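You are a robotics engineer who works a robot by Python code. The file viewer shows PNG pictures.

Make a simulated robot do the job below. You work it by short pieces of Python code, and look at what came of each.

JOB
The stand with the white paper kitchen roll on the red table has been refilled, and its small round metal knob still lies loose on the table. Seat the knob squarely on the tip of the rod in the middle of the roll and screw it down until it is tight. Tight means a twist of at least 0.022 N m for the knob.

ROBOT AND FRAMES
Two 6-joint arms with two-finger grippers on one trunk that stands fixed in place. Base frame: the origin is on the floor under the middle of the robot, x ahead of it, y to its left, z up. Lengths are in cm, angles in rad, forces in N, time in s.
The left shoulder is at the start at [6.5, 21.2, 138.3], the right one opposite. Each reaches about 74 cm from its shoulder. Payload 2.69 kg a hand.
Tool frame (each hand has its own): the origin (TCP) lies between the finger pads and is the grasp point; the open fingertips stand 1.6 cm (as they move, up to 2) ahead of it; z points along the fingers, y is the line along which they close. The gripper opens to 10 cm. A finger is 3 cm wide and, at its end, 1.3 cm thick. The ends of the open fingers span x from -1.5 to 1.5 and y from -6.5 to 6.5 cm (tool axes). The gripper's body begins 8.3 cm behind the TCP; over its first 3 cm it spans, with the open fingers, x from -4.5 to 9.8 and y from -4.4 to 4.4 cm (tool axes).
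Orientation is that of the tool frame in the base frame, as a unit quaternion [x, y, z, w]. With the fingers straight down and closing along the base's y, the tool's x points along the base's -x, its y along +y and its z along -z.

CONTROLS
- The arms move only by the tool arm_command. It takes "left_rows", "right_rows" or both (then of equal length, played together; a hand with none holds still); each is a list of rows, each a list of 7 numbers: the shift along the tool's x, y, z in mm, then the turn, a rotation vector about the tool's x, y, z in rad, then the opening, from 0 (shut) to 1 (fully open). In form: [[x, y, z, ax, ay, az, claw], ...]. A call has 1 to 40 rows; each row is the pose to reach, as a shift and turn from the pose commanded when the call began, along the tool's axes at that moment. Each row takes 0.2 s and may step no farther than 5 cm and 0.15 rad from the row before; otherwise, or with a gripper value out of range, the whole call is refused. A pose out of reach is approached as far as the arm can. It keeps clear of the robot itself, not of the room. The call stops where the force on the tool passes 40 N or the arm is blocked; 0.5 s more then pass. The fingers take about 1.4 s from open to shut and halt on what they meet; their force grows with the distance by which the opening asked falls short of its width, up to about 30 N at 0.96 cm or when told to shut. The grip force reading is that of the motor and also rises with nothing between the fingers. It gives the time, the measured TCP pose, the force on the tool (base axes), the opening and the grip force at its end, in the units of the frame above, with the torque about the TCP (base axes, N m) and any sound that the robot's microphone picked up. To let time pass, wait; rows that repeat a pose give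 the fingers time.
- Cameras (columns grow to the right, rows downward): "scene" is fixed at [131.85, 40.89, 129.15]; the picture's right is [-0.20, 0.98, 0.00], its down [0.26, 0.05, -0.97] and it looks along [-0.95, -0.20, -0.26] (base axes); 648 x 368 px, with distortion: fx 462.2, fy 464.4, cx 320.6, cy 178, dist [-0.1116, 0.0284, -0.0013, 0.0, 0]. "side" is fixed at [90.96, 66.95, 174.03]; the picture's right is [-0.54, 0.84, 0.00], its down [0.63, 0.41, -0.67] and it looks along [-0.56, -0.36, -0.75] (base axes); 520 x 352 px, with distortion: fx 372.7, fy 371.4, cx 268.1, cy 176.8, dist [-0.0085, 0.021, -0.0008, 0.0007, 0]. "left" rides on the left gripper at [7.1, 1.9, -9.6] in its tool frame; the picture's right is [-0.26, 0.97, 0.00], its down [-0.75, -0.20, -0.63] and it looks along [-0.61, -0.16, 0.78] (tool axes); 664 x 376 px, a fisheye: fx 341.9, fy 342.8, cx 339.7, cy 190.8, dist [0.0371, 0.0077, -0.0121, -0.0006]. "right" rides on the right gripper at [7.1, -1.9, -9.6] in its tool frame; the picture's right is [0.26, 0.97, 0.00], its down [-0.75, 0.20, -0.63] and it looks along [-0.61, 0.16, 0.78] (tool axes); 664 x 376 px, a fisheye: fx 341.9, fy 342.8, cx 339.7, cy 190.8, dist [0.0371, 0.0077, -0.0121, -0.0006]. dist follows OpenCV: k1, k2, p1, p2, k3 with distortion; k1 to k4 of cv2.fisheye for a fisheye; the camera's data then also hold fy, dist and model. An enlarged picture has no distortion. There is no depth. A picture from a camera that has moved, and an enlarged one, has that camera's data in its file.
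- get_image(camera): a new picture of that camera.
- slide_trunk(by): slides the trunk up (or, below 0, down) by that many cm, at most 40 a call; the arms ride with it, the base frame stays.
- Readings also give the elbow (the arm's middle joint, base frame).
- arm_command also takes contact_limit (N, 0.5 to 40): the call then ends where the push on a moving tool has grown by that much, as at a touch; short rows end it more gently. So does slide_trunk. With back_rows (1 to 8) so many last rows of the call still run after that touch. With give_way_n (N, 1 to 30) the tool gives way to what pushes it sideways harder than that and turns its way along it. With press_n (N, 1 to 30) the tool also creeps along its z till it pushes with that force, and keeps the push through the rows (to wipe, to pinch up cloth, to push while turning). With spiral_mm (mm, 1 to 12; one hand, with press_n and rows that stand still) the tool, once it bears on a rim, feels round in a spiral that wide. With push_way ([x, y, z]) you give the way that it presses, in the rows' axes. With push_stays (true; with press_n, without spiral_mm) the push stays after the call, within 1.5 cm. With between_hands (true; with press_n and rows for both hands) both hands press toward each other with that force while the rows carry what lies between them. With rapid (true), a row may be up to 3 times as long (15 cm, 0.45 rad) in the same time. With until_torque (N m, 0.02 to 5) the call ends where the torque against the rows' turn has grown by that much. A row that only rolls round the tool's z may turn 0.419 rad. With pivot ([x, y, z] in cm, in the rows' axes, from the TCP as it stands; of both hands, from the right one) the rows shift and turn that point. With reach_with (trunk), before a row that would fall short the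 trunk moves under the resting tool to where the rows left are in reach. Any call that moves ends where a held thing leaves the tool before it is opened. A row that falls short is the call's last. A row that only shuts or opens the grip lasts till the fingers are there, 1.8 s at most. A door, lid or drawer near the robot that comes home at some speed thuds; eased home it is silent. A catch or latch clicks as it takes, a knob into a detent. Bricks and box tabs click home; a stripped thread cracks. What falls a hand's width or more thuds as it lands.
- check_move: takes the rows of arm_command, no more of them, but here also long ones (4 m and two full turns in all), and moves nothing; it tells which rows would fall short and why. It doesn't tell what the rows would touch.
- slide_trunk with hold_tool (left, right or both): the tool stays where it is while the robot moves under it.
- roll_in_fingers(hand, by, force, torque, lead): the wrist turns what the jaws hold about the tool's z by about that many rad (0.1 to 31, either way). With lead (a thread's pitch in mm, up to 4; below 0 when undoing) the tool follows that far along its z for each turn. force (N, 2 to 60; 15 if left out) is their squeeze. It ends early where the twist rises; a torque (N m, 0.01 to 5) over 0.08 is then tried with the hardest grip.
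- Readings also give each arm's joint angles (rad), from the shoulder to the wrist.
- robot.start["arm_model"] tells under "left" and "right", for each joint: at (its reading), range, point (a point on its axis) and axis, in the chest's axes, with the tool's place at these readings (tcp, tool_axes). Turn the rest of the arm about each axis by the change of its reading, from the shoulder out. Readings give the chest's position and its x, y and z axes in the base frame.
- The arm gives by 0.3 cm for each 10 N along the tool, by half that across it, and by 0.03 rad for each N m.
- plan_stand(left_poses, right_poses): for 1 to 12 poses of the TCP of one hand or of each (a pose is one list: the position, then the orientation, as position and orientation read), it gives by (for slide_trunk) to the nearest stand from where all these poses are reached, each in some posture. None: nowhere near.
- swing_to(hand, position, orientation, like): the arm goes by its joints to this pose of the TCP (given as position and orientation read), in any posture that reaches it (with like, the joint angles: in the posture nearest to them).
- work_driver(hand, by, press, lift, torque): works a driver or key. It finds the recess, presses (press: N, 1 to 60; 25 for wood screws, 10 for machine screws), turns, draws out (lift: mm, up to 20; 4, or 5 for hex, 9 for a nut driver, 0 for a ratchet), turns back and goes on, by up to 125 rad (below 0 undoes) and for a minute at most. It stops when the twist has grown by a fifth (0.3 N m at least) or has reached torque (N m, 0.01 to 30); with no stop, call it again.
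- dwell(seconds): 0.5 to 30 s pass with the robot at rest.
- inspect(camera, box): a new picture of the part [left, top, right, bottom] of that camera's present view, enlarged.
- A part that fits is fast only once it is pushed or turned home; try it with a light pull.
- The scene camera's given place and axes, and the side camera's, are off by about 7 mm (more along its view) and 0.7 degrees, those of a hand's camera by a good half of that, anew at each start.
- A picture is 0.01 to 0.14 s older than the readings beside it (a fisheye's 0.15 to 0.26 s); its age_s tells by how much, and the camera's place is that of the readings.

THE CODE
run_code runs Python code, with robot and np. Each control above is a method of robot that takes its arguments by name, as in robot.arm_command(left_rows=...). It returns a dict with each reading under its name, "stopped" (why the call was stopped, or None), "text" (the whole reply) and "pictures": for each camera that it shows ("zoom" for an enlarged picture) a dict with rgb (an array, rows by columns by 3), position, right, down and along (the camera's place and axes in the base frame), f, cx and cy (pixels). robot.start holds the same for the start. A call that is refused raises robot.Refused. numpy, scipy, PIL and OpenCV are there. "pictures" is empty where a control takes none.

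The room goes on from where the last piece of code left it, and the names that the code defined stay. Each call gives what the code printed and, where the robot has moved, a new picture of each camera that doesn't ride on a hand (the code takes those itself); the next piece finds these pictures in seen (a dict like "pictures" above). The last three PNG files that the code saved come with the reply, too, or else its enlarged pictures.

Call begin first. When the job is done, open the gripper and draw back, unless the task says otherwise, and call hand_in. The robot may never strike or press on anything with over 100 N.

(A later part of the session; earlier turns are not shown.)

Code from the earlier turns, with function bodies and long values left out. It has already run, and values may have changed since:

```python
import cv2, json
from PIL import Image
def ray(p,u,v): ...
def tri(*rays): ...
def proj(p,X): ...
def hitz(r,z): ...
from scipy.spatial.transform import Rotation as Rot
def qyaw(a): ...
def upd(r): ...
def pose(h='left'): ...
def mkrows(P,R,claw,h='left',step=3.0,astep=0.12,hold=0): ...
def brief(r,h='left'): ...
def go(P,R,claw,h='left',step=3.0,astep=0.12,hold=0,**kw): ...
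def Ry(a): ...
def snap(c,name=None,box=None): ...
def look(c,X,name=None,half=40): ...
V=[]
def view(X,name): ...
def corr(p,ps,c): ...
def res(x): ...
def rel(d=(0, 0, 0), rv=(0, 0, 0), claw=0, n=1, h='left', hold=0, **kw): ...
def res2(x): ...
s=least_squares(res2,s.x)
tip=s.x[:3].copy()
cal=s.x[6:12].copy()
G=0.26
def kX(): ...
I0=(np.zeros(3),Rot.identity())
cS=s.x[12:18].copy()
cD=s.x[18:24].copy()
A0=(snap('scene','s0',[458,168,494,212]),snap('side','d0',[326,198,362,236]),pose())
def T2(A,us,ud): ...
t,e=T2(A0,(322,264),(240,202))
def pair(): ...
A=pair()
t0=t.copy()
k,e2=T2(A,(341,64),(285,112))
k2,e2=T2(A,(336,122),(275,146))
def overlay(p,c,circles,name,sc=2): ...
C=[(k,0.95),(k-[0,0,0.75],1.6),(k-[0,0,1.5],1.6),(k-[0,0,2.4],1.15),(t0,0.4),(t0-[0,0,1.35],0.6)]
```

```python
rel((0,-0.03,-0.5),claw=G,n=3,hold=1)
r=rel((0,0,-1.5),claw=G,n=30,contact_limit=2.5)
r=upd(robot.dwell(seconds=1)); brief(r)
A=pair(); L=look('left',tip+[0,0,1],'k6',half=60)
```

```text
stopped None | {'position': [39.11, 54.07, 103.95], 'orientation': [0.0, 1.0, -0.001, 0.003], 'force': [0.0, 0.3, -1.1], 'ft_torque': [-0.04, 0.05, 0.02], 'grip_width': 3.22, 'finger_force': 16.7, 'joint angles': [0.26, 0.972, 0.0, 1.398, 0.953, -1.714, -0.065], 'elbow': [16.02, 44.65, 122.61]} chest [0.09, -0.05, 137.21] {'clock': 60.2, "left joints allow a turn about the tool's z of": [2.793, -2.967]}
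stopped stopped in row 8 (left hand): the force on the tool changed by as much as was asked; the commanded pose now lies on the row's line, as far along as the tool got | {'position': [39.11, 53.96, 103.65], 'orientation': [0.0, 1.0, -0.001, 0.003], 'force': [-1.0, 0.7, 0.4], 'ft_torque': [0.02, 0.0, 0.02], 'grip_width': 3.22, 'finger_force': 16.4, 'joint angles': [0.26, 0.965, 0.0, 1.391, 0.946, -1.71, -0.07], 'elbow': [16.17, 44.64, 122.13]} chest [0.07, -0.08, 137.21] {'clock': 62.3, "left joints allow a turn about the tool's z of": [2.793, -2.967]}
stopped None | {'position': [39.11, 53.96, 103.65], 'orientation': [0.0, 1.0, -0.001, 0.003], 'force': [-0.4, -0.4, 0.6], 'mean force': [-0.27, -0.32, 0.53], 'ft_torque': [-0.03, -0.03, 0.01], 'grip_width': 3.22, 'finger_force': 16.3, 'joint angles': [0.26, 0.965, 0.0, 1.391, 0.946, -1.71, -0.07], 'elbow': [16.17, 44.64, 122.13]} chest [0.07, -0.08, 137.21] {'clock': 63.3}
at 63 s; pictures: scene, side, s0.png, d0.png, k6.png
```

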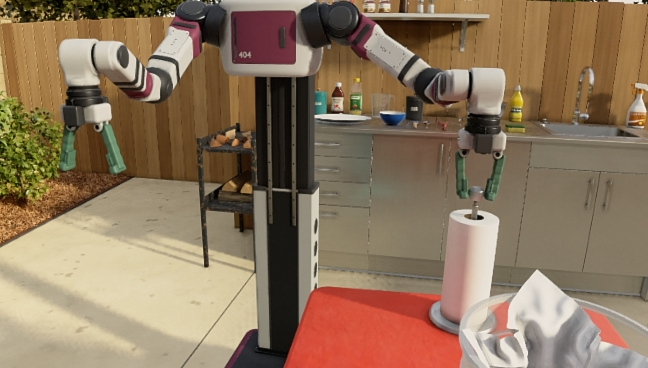

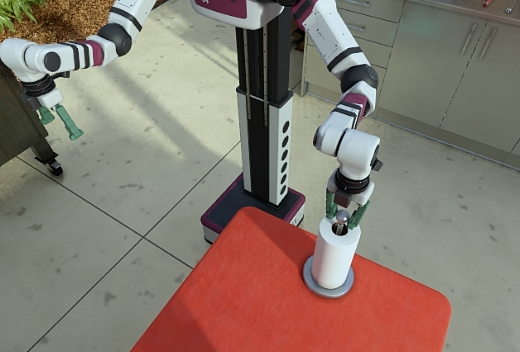

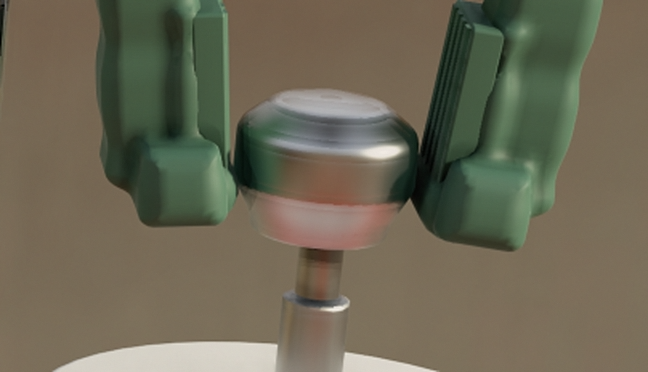

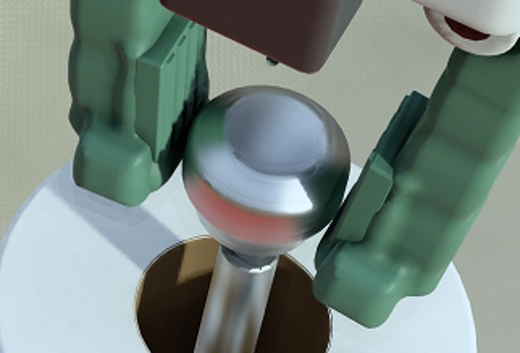

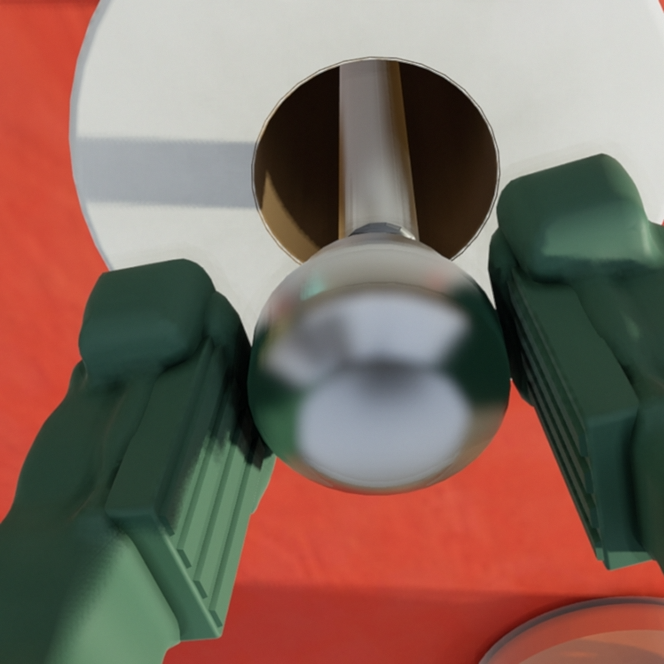

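```python
k,e2=T2(A,(331,103.5),(277,134)); print(k,e2,k-t0)
k2,e2=T2(A,(326.5,161),(266.5,168)); print(k2,e2,k2-t0)
kk=np.array([t0[0],t0[1],k[2]])
def model(k): return [(k,0.95),(k-[0,0,0.7],1.58),(k-[0,0,1.45],1.58),(k-[0,0,2.4],1.2),(t0,0.4),(t0-[0,0,1.35],0.6)]
overlay(A[0],cS,model(kk),'o1');overlay(A[1],cD,model(kk),'o2')
```

```text
[ 38.81447413  53.94518206 104.03292153] [0.009126497608096123, 0.0091264976080875] [-0.04983725 -0.0396394   2.46900538]
[ 38.8880618   53.94389099 102.95560583] [0.007003195032829995, 0.007003195032843321] [ 0.02375042 -0.04093046  1.39168968]
at 63 s; pictures: o1.png, o2.png
```

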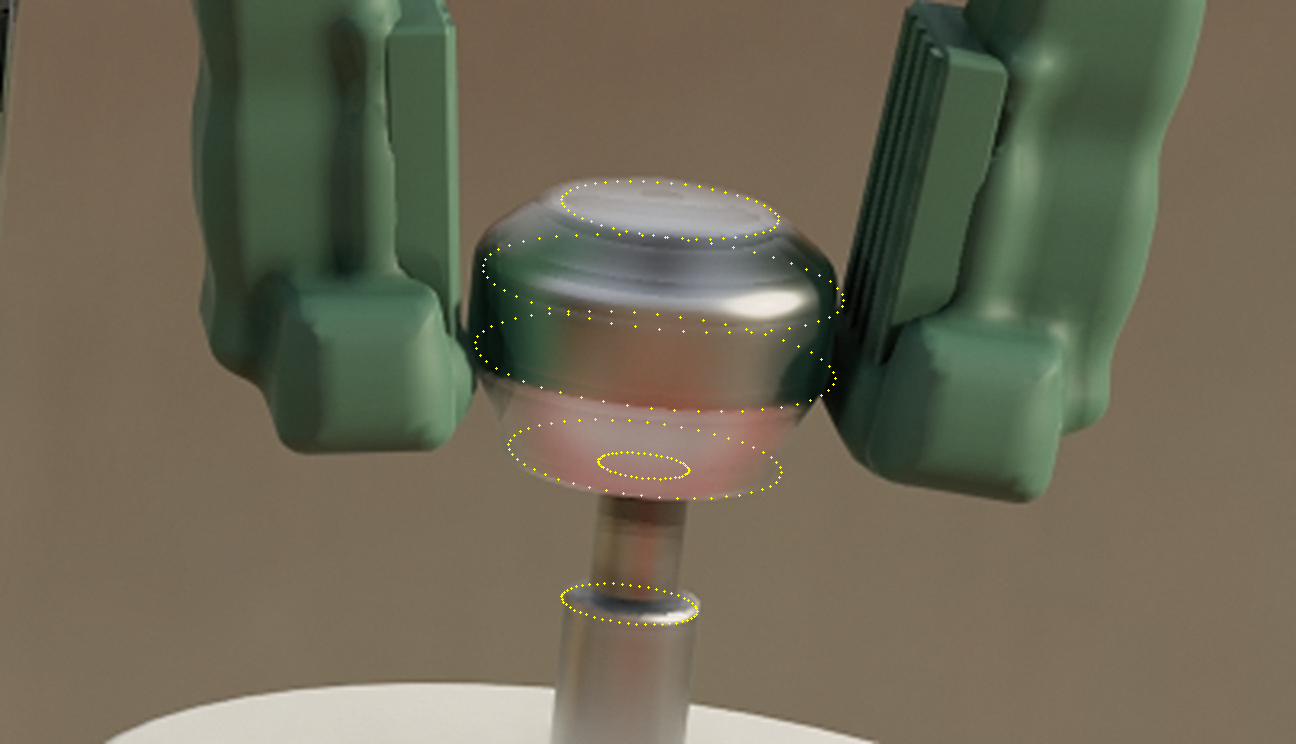

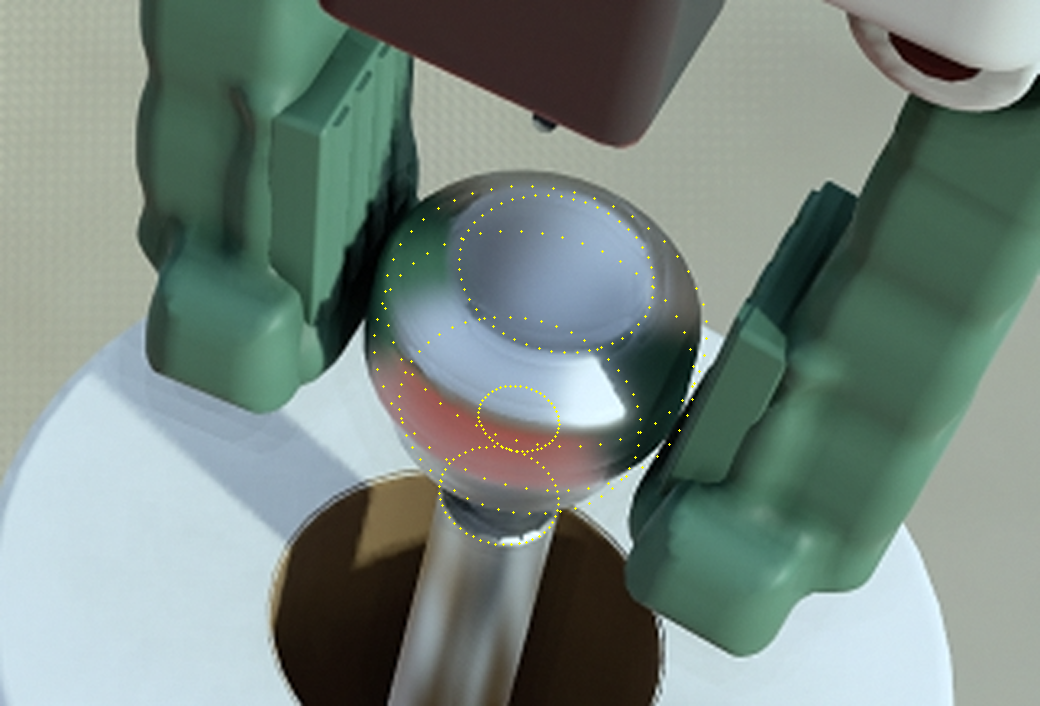

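```python
rel((0.02,0.04,0.05),claw=G,n=1,hold=2)
r=upd(robot.arm_command(left_rows=[[0,0,0,0,0,0,G]]*10,press_n=3)); brief(r); print(r['text'])
A=pair()
```

```text
stopped None | {'position': [39.02, 54.03, 103.58], 'orientation': [0.0, 1.0, -0.001, 0.003], 'force': [0.6, 0.8, 0.0], 'mean force': [-0.41, 0.22, -0.04], 'ft_torque': [0.01, -0.02, -0.02], 'grip_width': 3.22, 'finger_force': 16.4, 'joint angles': [0.262, 0.967, 0.0, 1.391, 0.948, -1.712, -0.07], 'elbow': [16.01, 44.39, 122.53]} chest [0.09, -0.05, 137.21] {'clock': 64.0, "left joints allow a turn about the tool's z of": [2.793, -2.967]}
stopped None | {'position': [38.87, 54.16, 103.07], 'orientation': [-0.001, 1.0, 0.0, 0.0], 'force': [-1.2, 2.0, 2.3], 'mean force': [-0.06, 0.59, 0.81], 'ft_torque': [-0.01, -0.02, 0.0], 'grip_width': 3.22, 'finger_force': 16.3, 'joint angles': [0.274, 0.946, 0.0, 1.36, 0.922, -1.709, -0.089], 'elbow': [16.5, 44.01, 121.98]} chest [-0.08, -0.0, 137.21] {'clock': 66.2, "left joints allow a turn about the tool's z of": [2.793, -2.967]}
clock: 66.2
left_position: [38.87, 54.16, 103.07]
left_orientation: [-0.001, 1.0, 0.0, 0.0]
left_force: [-1.2, 2.0, 2.3]
left_mean force: [-0.06, 0.59, 0.81]
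left_ft_torque: [-0.01, -0.02, 0.0]
left_grip_width: 3.22
left_finger_force: 16.3
left_joint angles: [0.274, 0.946, 0.0, 1.36, 0.922, -1.709, -0.089]
left_elbow: [16.5, 44.01, 121.98]
right_position: [56.18, -21.17, 108.48]
right_orientation: [0.0, 1.0, 0.0, -0.001]
right_force: [-0.2, -0.5, 0.4]
right_mean force: [0.23, 0.06, 0.09]
right_ft_torque: [-0.01, 0.04, -0.01]
right_grip_width: 9.99
right_finger_force: 0.0
right_joint angles: [0.918, 0.113, 0.0, 1.103, 0.201, -1.979, 0.23]
right_elbow: [32.91, -20.21, 122.09]
left joints allow a turn about the tool's z of: [2.793, -2.967]
trunk travel left (down, up): [-93.0, 1.0]
chest position: [-0.08, -0.0, 137.21]
chest axes: [[1.0, 0.0003, 0.0001], [-0.0003, 1.0, -0.0001], [-0.0001, 0.0001, 1.0]]
at 66 s; pictures: scene, side, s0.png, d0.png
```

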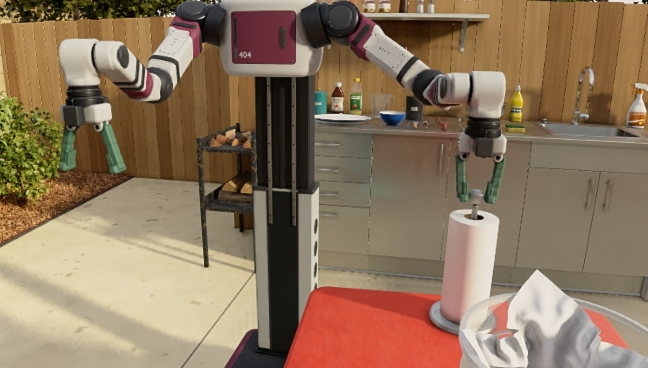

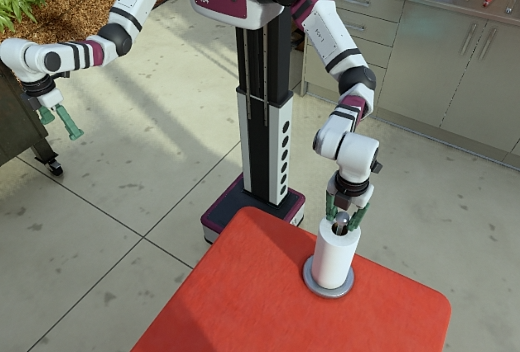

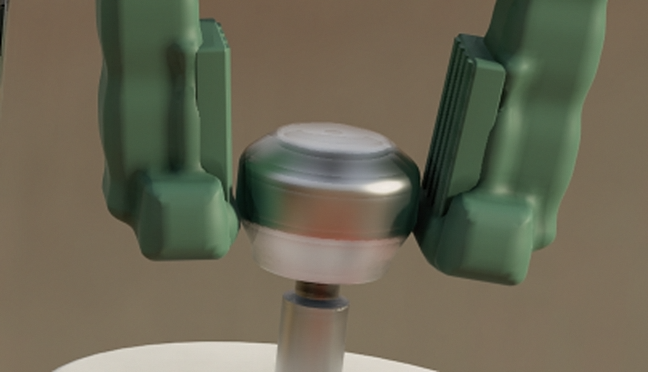

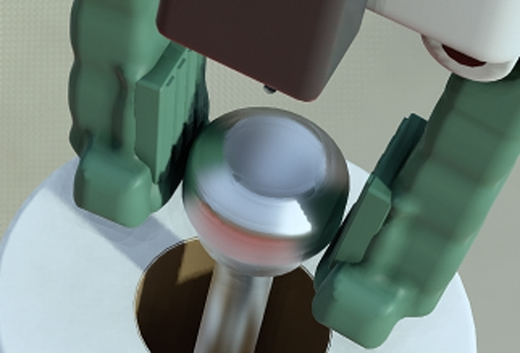

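```python
r=upd(robot.dwell(seconds=1.5)); brief(r)
k,e2=T2(A,(334,137.5),(276,155)); print(k,e2,k-t0)
k2,e2=T2(A,(329,195),(265.5,189)); print(k2,e2,k2-t0)
kk=np.array([t0[0],t0[1],k[2]])
overlay(A[0],cS,model(kk),'o1');overlay(A[1],cD,model(kk),'o2')
```

```text
stopped None | {'position': [38.87, 54.15, 103.07], 'orientation': [-0.001, 1.0, 0.0, 0.0], 'force': [-0.5, 1.7, 2.5], 'mean force': [-0.19, 1.61, 2.49], 'ft_torque': [-0.01, 0.0, 0.02], 'grip_width': 3.22, 'finger_force': 16.4, 'joint angles': [0.274, 0.946, 0.0, 1.36, 0.922, -1.709, -0.089], 'elbow': [16.4, 44.06, 122.33]} chest [-0.09, -0.0, 137.21] {'clock': 67.7}
[ 38.8215137   54.04427688 103.39511161] [0.005106004767675333, 0.00510600476767398] [-0.04279768  0.05945542  1.83119546]
[ 38.89733316  54.03937414 102.31253924] [0.01574346183255323, 0.015743461832564448] [0.03302178 0.05455268 0.74862309]
at 68 s; pictures: scene, side, o1.png, o2.png
```

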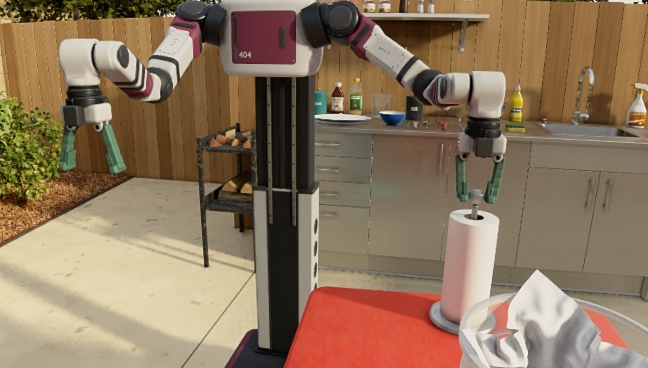

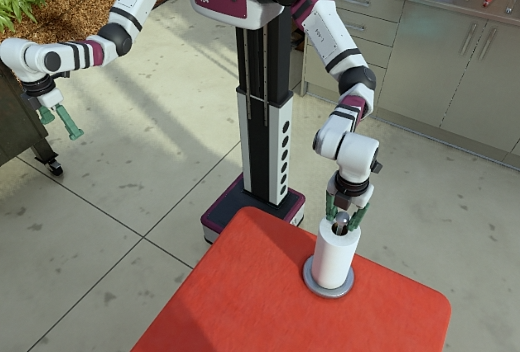

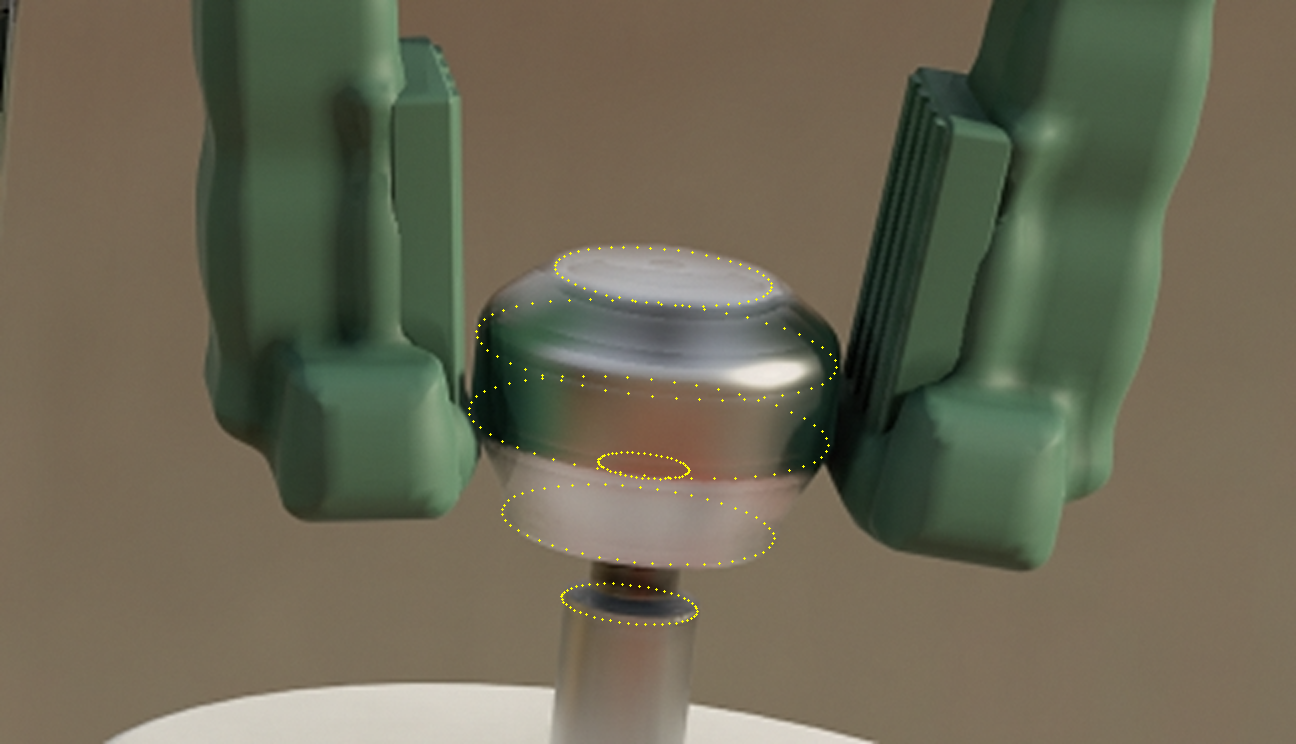

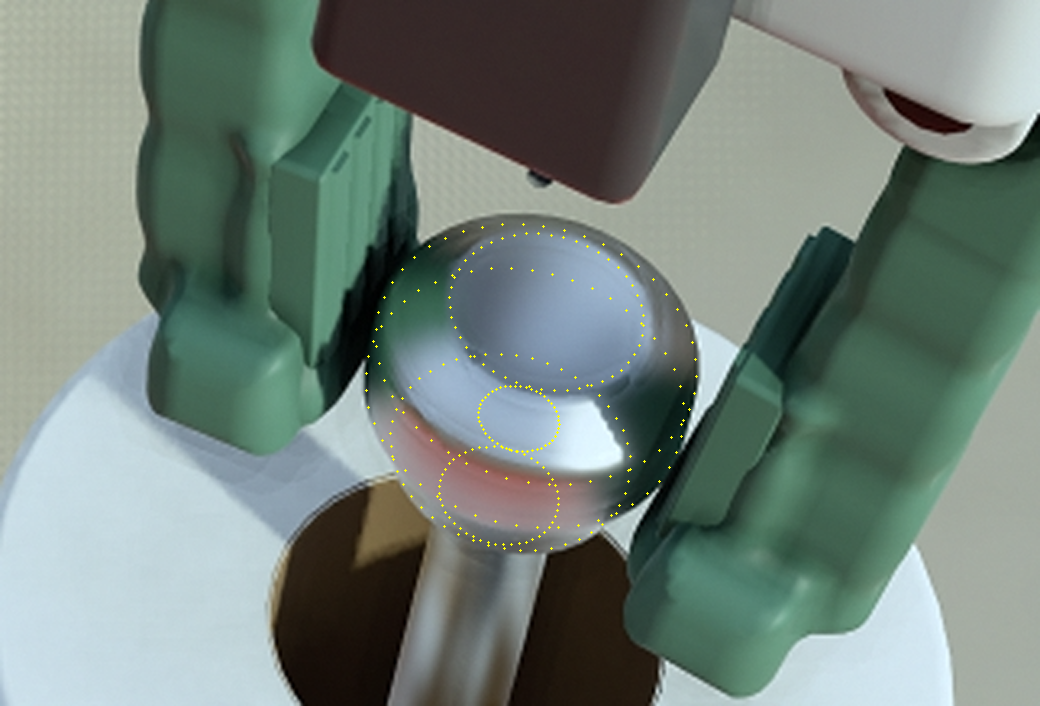

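```python
rel((0.0,0.025,0.0),claw=G,n=1,hold=3)
n=14
rows=[[0,0,0,0,0,-2.7*(i+1)/n,G] for i in range(n)]
r=upd(robot.arm_command(left_rows=rows+[rows[-1]]*3,press_n=2.5)); brief(r)
A=pair()
```

```text
stopped None | {'position': [38.87, 54.15, 103.07], 'orientation': [-0.001, 1.0, 0.0, 0.0], 'force': [-0.5, 1.7, 2.3], 'mean force': [-0.56, 1.97, 2.79], 'ft_torque': [-0.01, -0.01, -0.03], 'grip_width': 3.22, 'finger_force': 16.7, 'joint angles': [0.274, 0.946, 0.0, 1.36, 0.922, -1.709, -0.089], 'elbow': [16.4, 44.06, 122.33]} chest [-0.09, -0.0, 137.21] {'clock': 68.6, "left joints allow a turn about the tool's z of": [2.793, -2.967]}
stopped stopped in row 16 (left hand): the held thing left the tool; the commanded pose is now the measured one | {'position': [38.91, 53.82, 102.69], 'orientation': [0.976, -0.217, -0.001, 0.003], 'force': [-3.7, -1.0, -0.9], 'mean force': [-2.48, -2.34, 1.61], 'ft_torque': [0.0, 0.03, -0.06], 'grip_width': 2.64, 'finger_force': 1.1, 'joint angles': [0.269, 0.939, 0.0, 1.356, 0.92, -1.705, 2.613], 'elbow': [16.42, 43.9, 121.78]} chest [-0.09, -0.1, 137.24] {'clock': 72.3, "left joints allow a turn about the tool's z of": [5.585, -0.349]}
at 72 s; pictures: scene, side, s0.png, d0.png
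```

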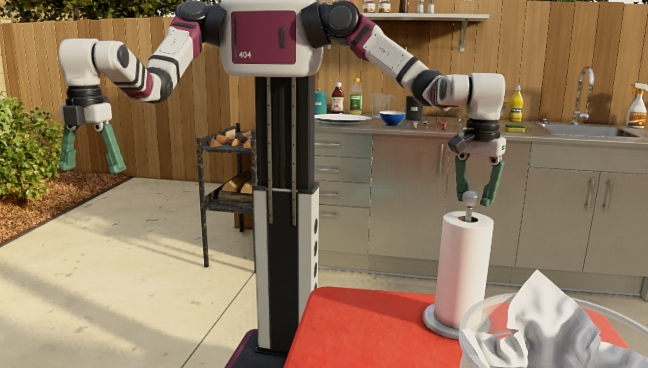

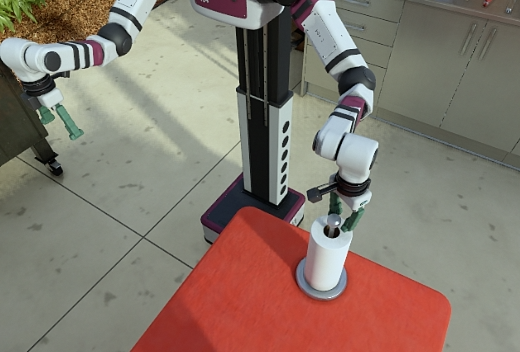

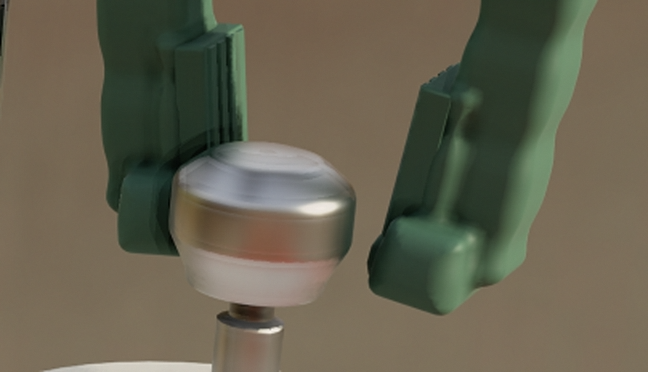

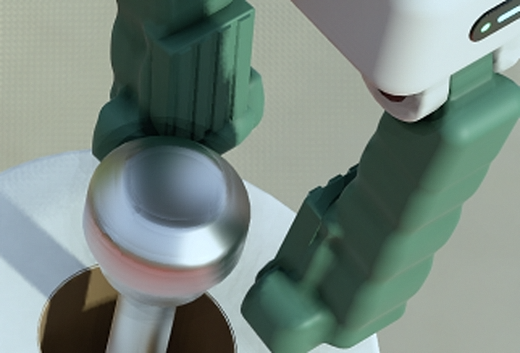

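```python
r=upd(robot.dwell(seconds=1.5)); brief(r)
B=(snap('scene','s0',[410,180,530,345]),snap('side','d0',[280,195,380,310]))
L=snap('left','left')
```

```text
stopped None | {'position': [38.89, 53.83, 102.68], 'orientation': [0.976, -0.217, -0.001, 0.003], 'force': [-3.2, -1.0, -1.2], 'mean force': [-2.41, -1.42, -0.51], 'ft_torque': [-0.01, 0.05, -0.07], 'grip_width': 2.64, 'finger_force': 1.4, 'joint angles': [0.269, 0.939, 0.0, 1.356, 0.92, -1.705, 2.613], 'elbow': [16.42, 43.9, 121.78]} chest [-0.12, -0.08, 137.24] {'clock': 73.8}
at 74 s; pictures: scene, side, s0.png, d0.png, left.png
```

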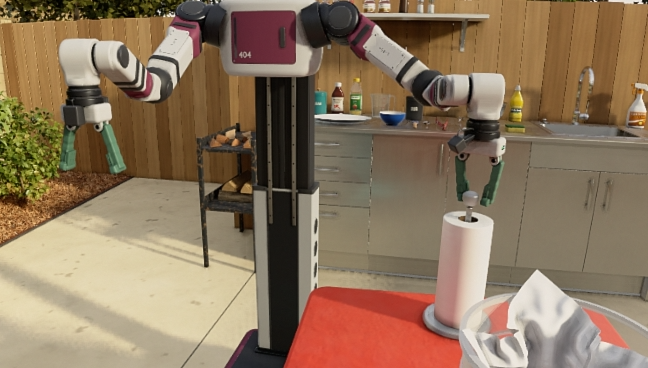

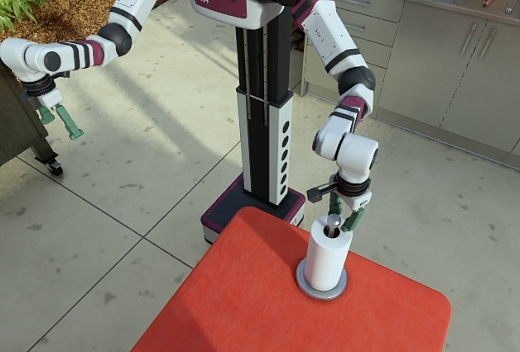

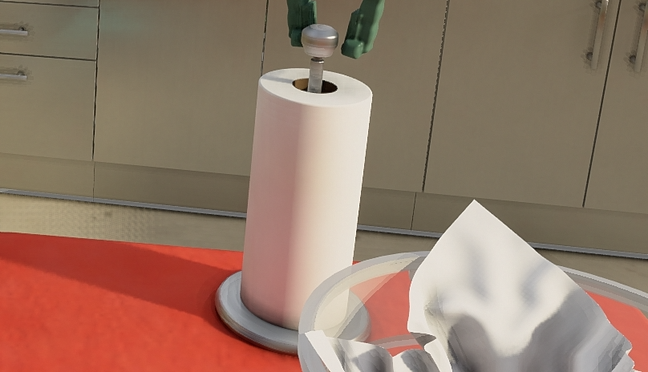

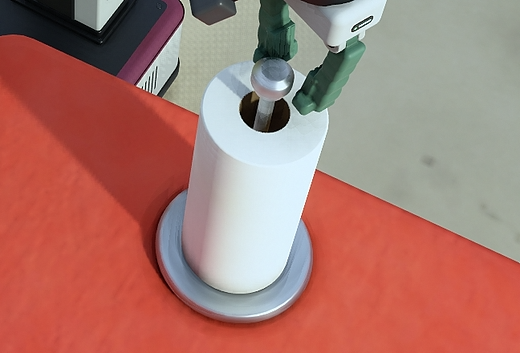

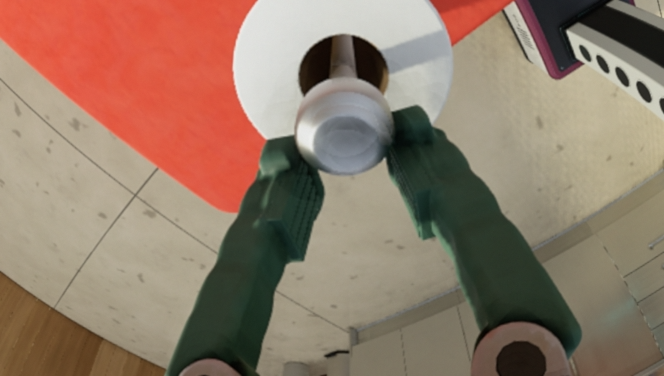

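```python
k,e2=T2(A,(267,156),(177,183)); print(k,e2,k-t0)
def circ(c,r): return (np.array(c,float),r)
kk=k
Cc=[(kk,0.95),circ([kk[0],kk[1],97.75],5.3),circ([kk[0],kk[1],74.0],7.5),circ([kk[0],kk[1],75.0],7.5)]
overlay(B[0],cS,Cc,'o1');overlay(B[1],cD,Cc,'o2')
# the start, for comparison
p=robot.start['pictures']['side']; q=corr(p,I0,cD); sc=6
im=cv2.resize(p['rgb'],None,fx=sc,fy=sc,interpolation=cv2.INTER_CUBIC).copy()
for X,r in [circ([t0[0],t0[1],97.75],5.3),circ([t0[0],t0[1],74.0],7.5),circ([t0[0],t0[1],75.0],7.5)]:
    for a in np.linspace(0,2*np.pi,48,endpoint=False):
        u=(proj(q,X+r*np.array([np.cos(a),np.sin(a),0]))+0.5)*sc; cv2.circle(im,(int(u[0]),int(u[1])),1,(255,255,0),-1)
Image.fromarray(im[195*sc:310*sc,270*sc:400*sc]).save('o3.png')
```

```text
[ 40.51980287  52.69460641 103.43534245] [0.008949251835935373, 0.008949251835953308] [ 1.65549149 -1.29021505  1.8714263 ]
at 74 s; pictures: o1.png, o2.png, o3.png
```

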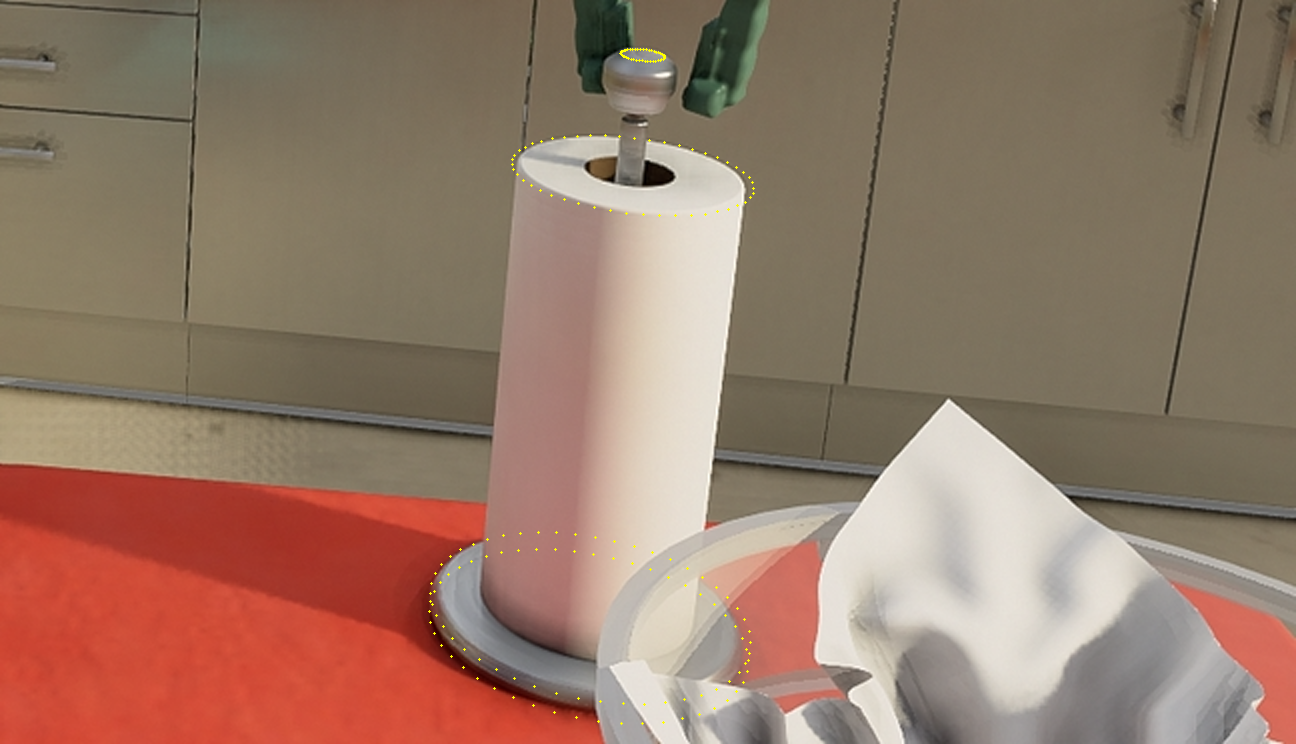

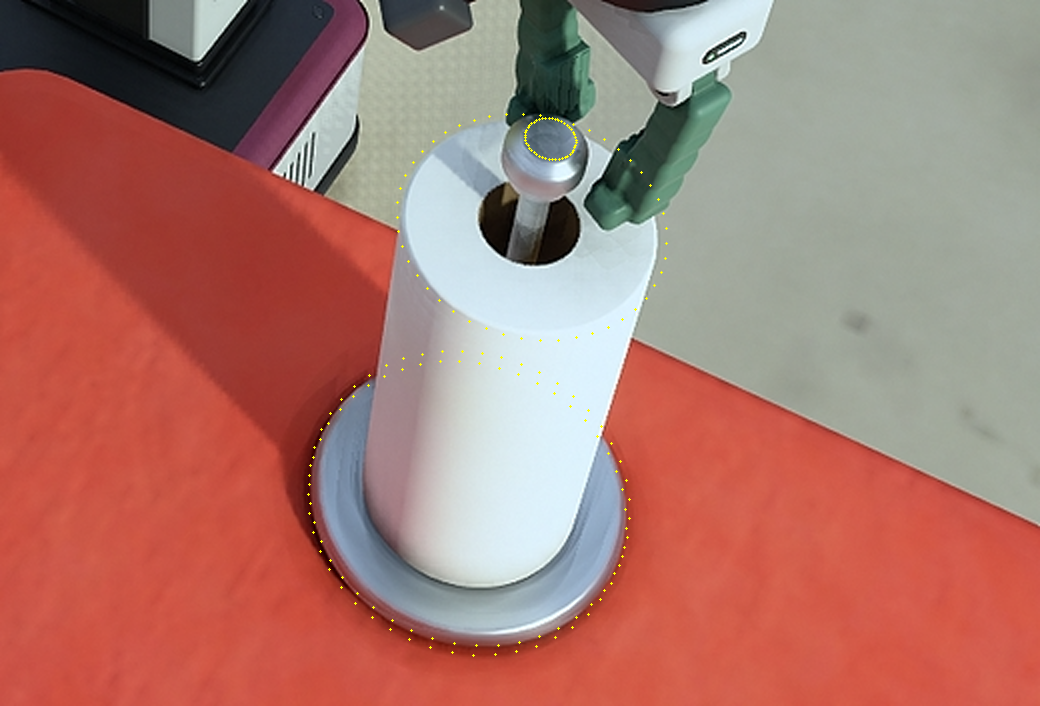

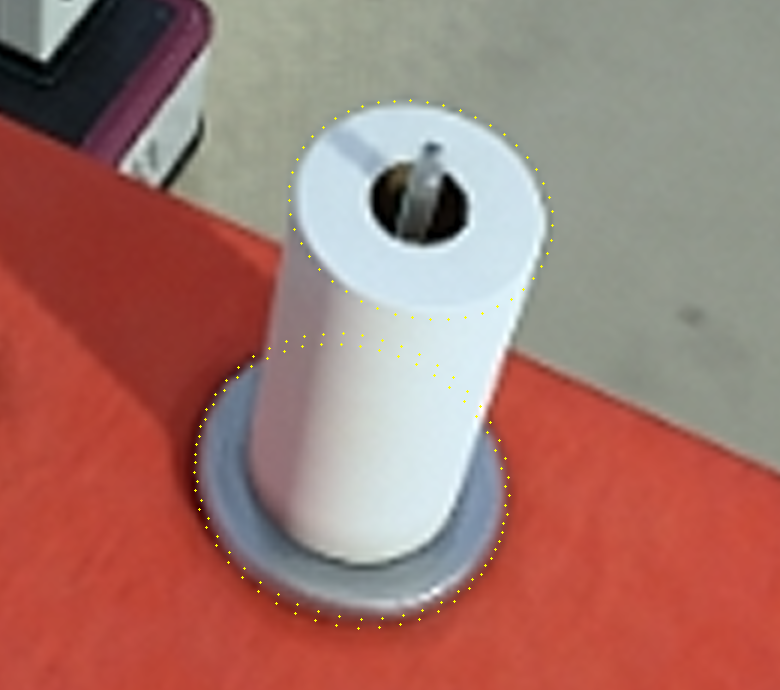

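```python
rows=[[0,0,0,0,0,0,c] for c in (0.3,0.34,0.38,0.45,0.55,0.65,0.65,0.65)]
r=upd(robot.arm_command(left_rows=rows)); brief(r)
rel((0,0,4.5),claw=0.65,n=5,hold=1)
A=pair()
```

```text
stopped None | {'position': [39.0, 53.86, 102.66], 'orientation': [0.977, -0.215, -0.003, 0.002], 'force': [0.5, 0.4, 0.0], 'mean force': [-0.37, -0.32, 0.01], 'ft_torque': [-0.02, 0.02, -0.01], 'grip_width': 6.5, 'finger_force': 0.2, 'joint angles': [0.274, 0.939, 0.0, 1.349, 0.918, -1.707, 2.609], 'elbow': [16.12, 43.72, 121.78]} chest [0.03, -0.1, 137.16] {'clock': 75.5, "left joints allow a turn about the tool's z of": [5.585, -0.349]}
stopped None | {'position': [39.0, 54.06, 107.14], 'orientation': [0.976, -0.216, -0.002, 0.002], 'force': [0.4, -0.3, -0.5], 'ft_torque': [0.03, -0.04, 0.01], 'grip_width': 6.5, 'finger_force': 0.0, 'joint angles': [0.276, 1.044, 0.0, 1.456, 1.035, -1.782, 2.688], 'elbow': [15.69, 45.49, 124.61]} chest [0.02, -0.11, 137.16] {'clock': 76.9, "left joints allow a turn about the tool's z of": [5.585, -0.175]}
at 77 s; pictures: scene, side, s0.png, d0.png
```

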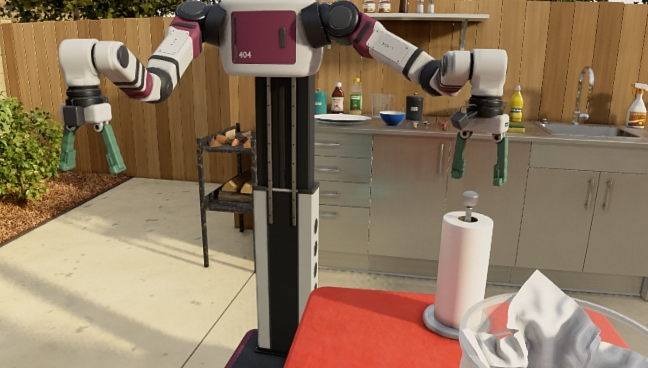

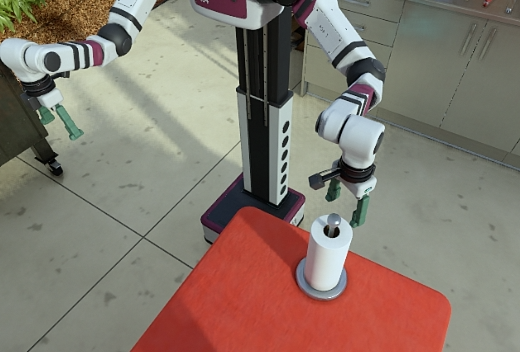

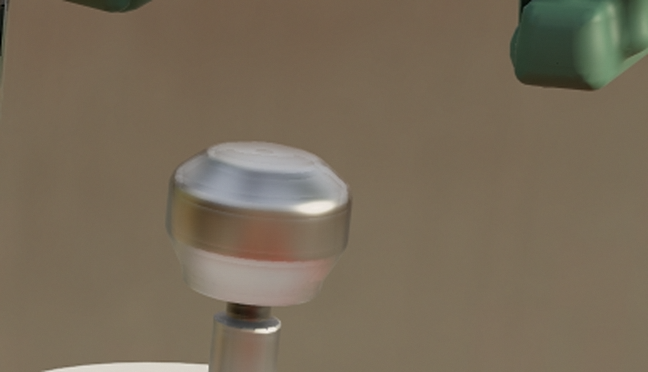

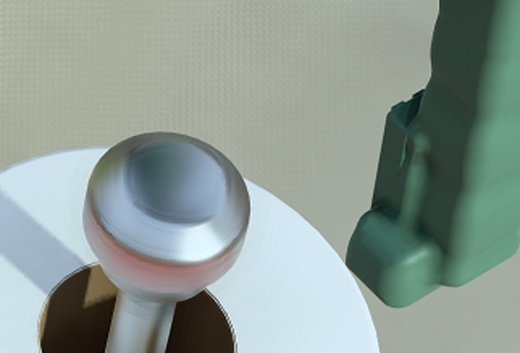

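```python
k,e2=T2(A,(264,156),(176,181)); print(k,e2,k-t0)
k1=k.copy()
rows=mkrows([k[0],k[1],107.3],Ry(0),0.8); print(robot.check_move(left_rows=rows)['text'])
go([k[0],k[1],107.3],Ry(0),0.8,hold=1)
L=look('left',k-[0,0,4],'k6',half=50)
Lp=pose()
```

```text
[ 40.47312157  52.65087537 103.4173853 ] [0.011343903482300964, 0.011343903482283053] [ 1.60881019 -1.33394609  1.85346915]
every row is in reach
stopped None | {'position': [40.45, 52.48, 107.38], 'orientation': [0.002, 1.0, -0.001, 0.001], 'force': [0.3, -0.4, 0.0], 'ft_torque': [0.0, 0.05, 0.02], 'grip_width': 7.97, 'finger_force': 0.1, 'joint angles': [0.318, 0.995, 0.0, 1.468, 0.988, -1.815, 0.003], 'elbow': [16.97, 44.72, 123.83]} chest [0.05, -0.1, 137.16] {'clock': 81.8, "left joints allow a turn about the tool's z of": [2.967, -2.967]}
at 82 s; pictures: scene, side, k6.png
```

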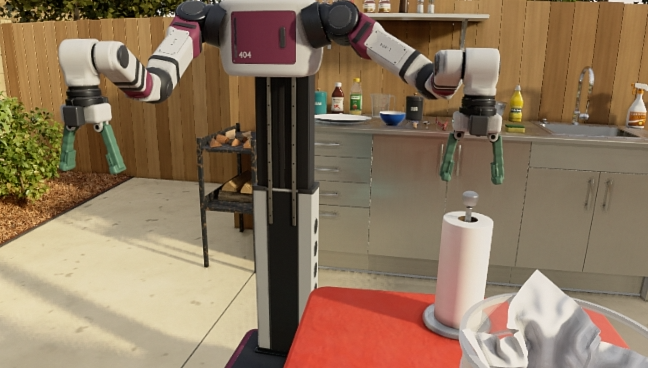

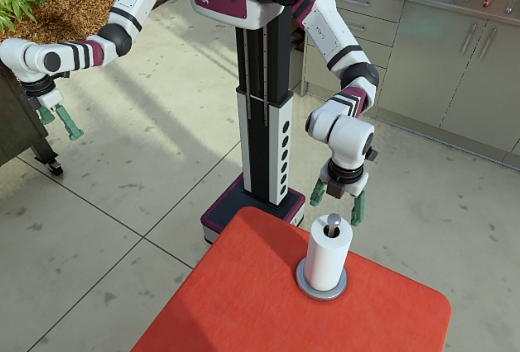

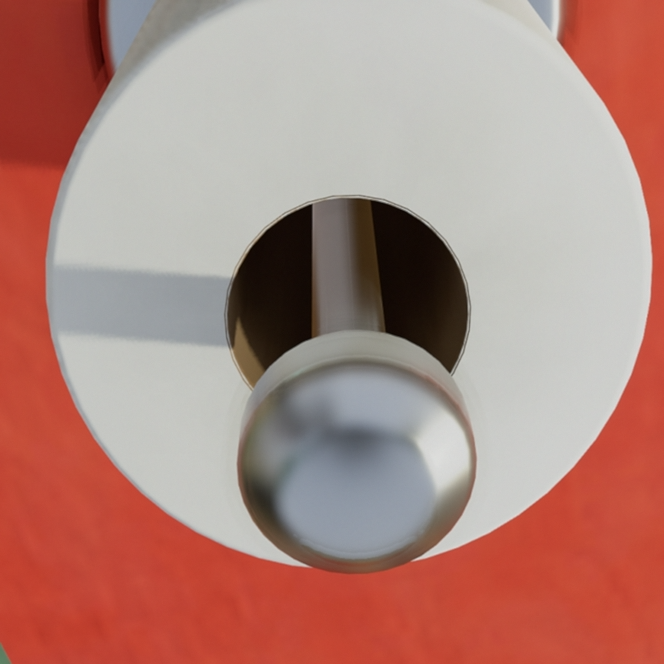

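```python
def rect(p,ps,c,z,R=5.5,N=600):
    q=corr(p,ps,cal); g=np.linspace(-R,R,N); Y,X=np.meshgrid(g,g)
    D=np.stack([X+c[0],Y+c[1],np.full_like(X,z)],-1)-q['position']
    d=D@q['along']; u=q['cx']+q['f']*(D@q['right'])/d; v=q['cy']+q['f']*(D@q['down'])/d
    return cv2.remap(p['rgb'],u.astype('f4'),v.astype('f4'),cv2.INTER_CUBIC)
def enh(im):
    g=im.astype('f4').mean(2); h=cv2.GaussianBlur(g,(0,0),3)-cv2.GaussianBlur(g,(0,0),25); return np.clip(128+h*50,0,255).astype('u1')
a=rect(*V[5],t0,97.75); b=rect(L,Lp,k1,97.75); a0=rect(*V[0],t0,97.75)
Image.fromarray(np.vstack([np.hstack([a,b]),np.repeat(np.hstack([enh(a),enh(b)])[...,None],3,2)])).save('o1.png')
```

```text
at 82 s; pictures: o1.png
```

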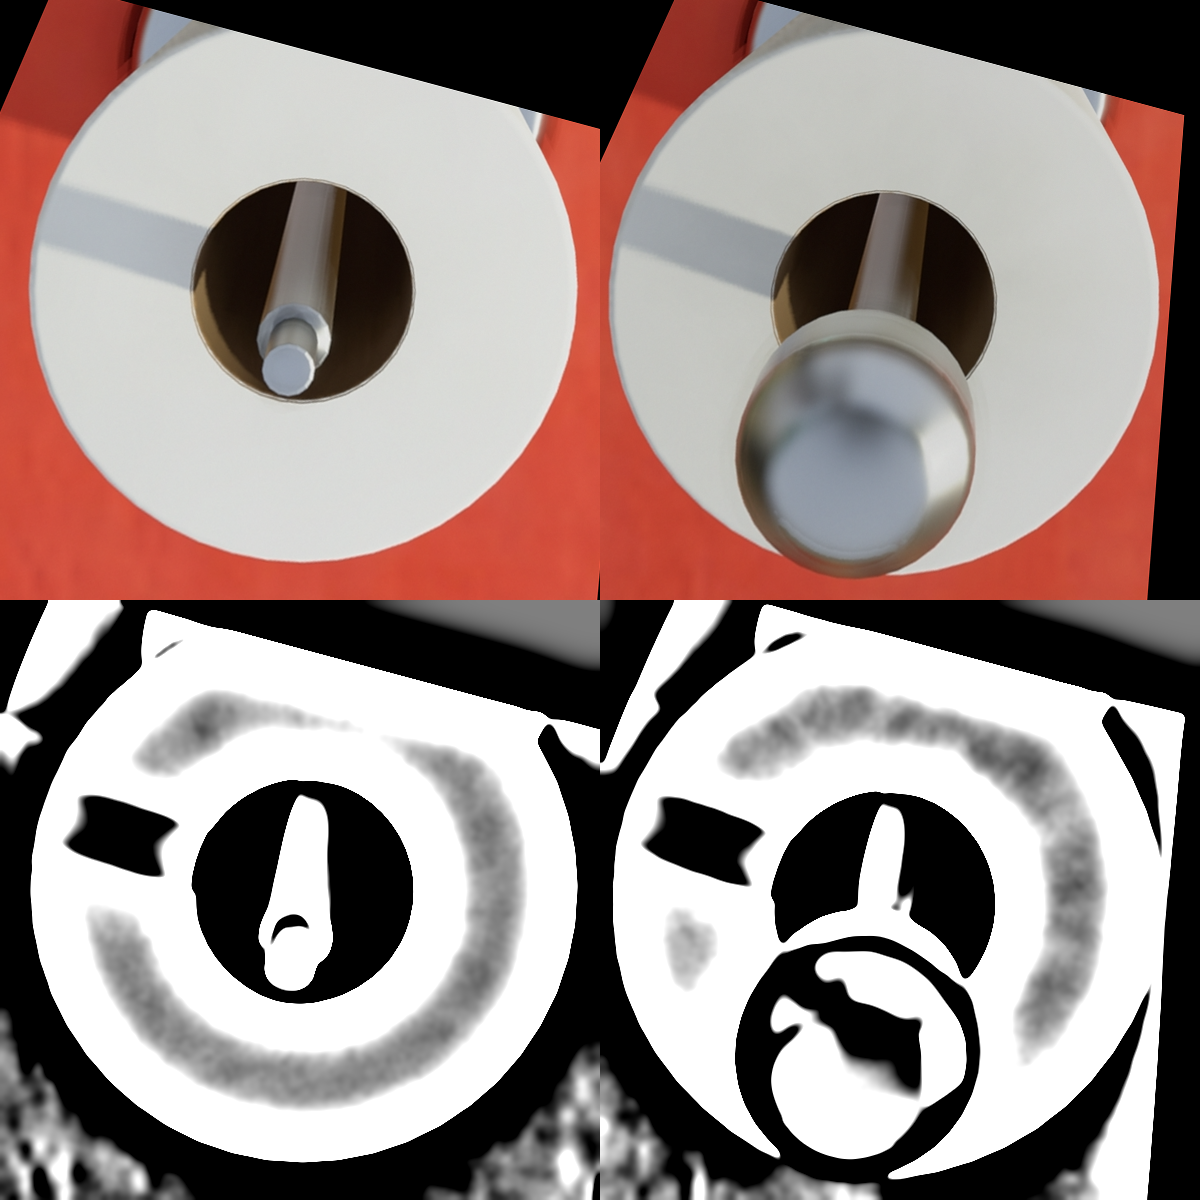

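```python
from scipy.ndimage import map_coordinates, gaussian_filter1d
def edge(im,c,r0,r1,sign,ch=2,N=1440):
    th=np.linspace(0,2*np.pi,N,endpoint=False); rr=np.arange(r0,r1,0.1)
    g=map_coordinates(im[...,ch].astype(float),[c[1]+np.outer(np.cos(th),rr),c[0]+np.outer(np.sin(th),rr)],order=3)
    d=sign*gaussian_filter1d(g,8,axis=1,order=1); return th,rr[d.argmax(1)],d.max(1)
def spec(im,c,r0,r1,sign,lim):
    th,r,w=edge(im,c,r0,r1,sign); dg=np.degrees(th); m=np.zeros_like(th,bool)
    for a_,b_ in lim: m|=(dg>a_)&(dg<b_)
    Bm=np.stack([np.ones_like(th)]+[f(j*th) for j in(1,2,3) for f in(np.cos,np.sin)],1)
    e=r-Bm@np.linalg.lstsq(Bm[m],r[m],rcond=None)[0]; e=np.clip(e,-1,1)
    out=[(abs(z:=(e[m]*np.exp(-1j*n*th[m])).mean()),n,np.degrees(-np.angle(z))/n) for n in range(10,70)]
    return [(round(a,3),n,round(p,2)) for a,n,p in sorted(out)[::-1][:3]]
print('outer',spec(a,(303,290),262,285,-1,[(30,120),(270,330)]),spec(b,(285,301),262,285,-1,[(30,120),(270,320)]))
print('inner',spec(a,(303,290),104,118,1,[(70,160),(200,250)]),spec(b,(285,301),104,118,1,[(70,160),(200,250)]))
p1=snap('left',None,[int(x) for x in np.r_[proj(snap('left'),k1-[0,0,5])-25,proj(snap('left'),k1-[0,0,5])+25]])
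Image.fromarray(p1['rgb']).save('o1.png')
```

```text
outer [(np.float64(0.109), 48, np.float64(0.09)), (np.float64(0.081), 47, np.float64(-0.38)), (np.float64(0.073), 50, np.float64(-3.27))] [(np.float64(0.11), 48, np.float64(-3.64)), (np.float64(0.065), 47, np.float64(3.22)), (np.float64(0.065), 50, np.float64(0.18))]
inner [(np.float64(0.032), 32, np.float64(0.16)), (np.float64(0.03), 48, np.float64(-0.06)), (np.float64(0.03), 31, np.float64(5.64))] [(np.float64(0.032), 32, np.float64(4.01)), (np.float64(0.032), 31, np.float64(-0.99)), (np.float64(0.026), 48, np.float64(3.55))]
at 82 s; pictures: o1.png
```

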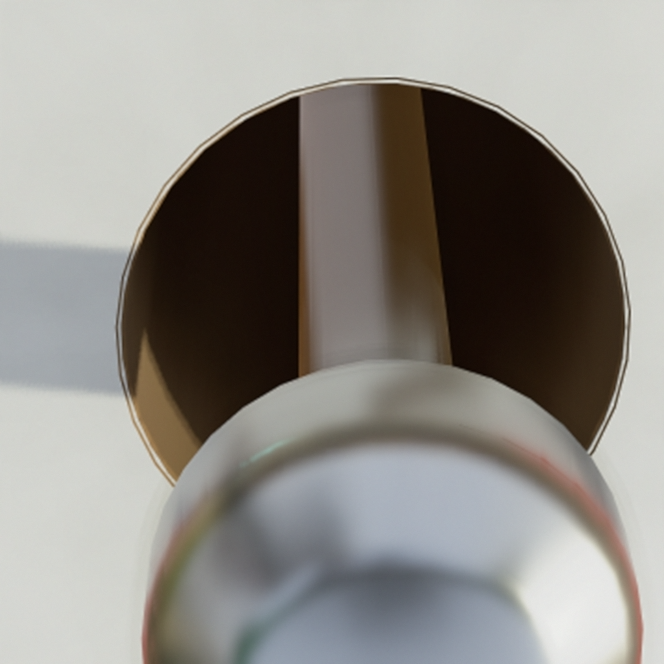

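```python
go([k1[0]+0.1,k1[1]+0.04,103.1],Ry(0),0.5,step=0.7,hold=2)
def pair():
    return (snap('scene','s0',[456,180,484,214]),snap('side','d0',[319,206,347,236]),pose())
A=pair(); L2=look('left',k1-[0,0,0.8],'k6',half=60)
```

```text
stopped None | {'position': [40.31, 52.81, 103.05], 'orientation': [-0.002, 1.0, 0.002, 0.0], 'force': [-0.7, 0.0, 0.4], 'mean force': [0.12, -0.32, 0.02], 'ft_torque': [-0.02, -0.03, 0.01], 'grip_width': 4.96, 'finger_force': 0.0, 'joint angles': [0.319, 0.899, 0.0, 1.353, 0.871, -1.738, -0.075], 'elbow': [17.6, 42.99, 121.55]} chest [0.03, -0.1, 137.16] {'clock': 83.6, "left joints allow a turn about the tool's z of": [2.793, -2.967]}
at 84 s; pictures: scene, side, s0.png, d0.png, k6.png
```

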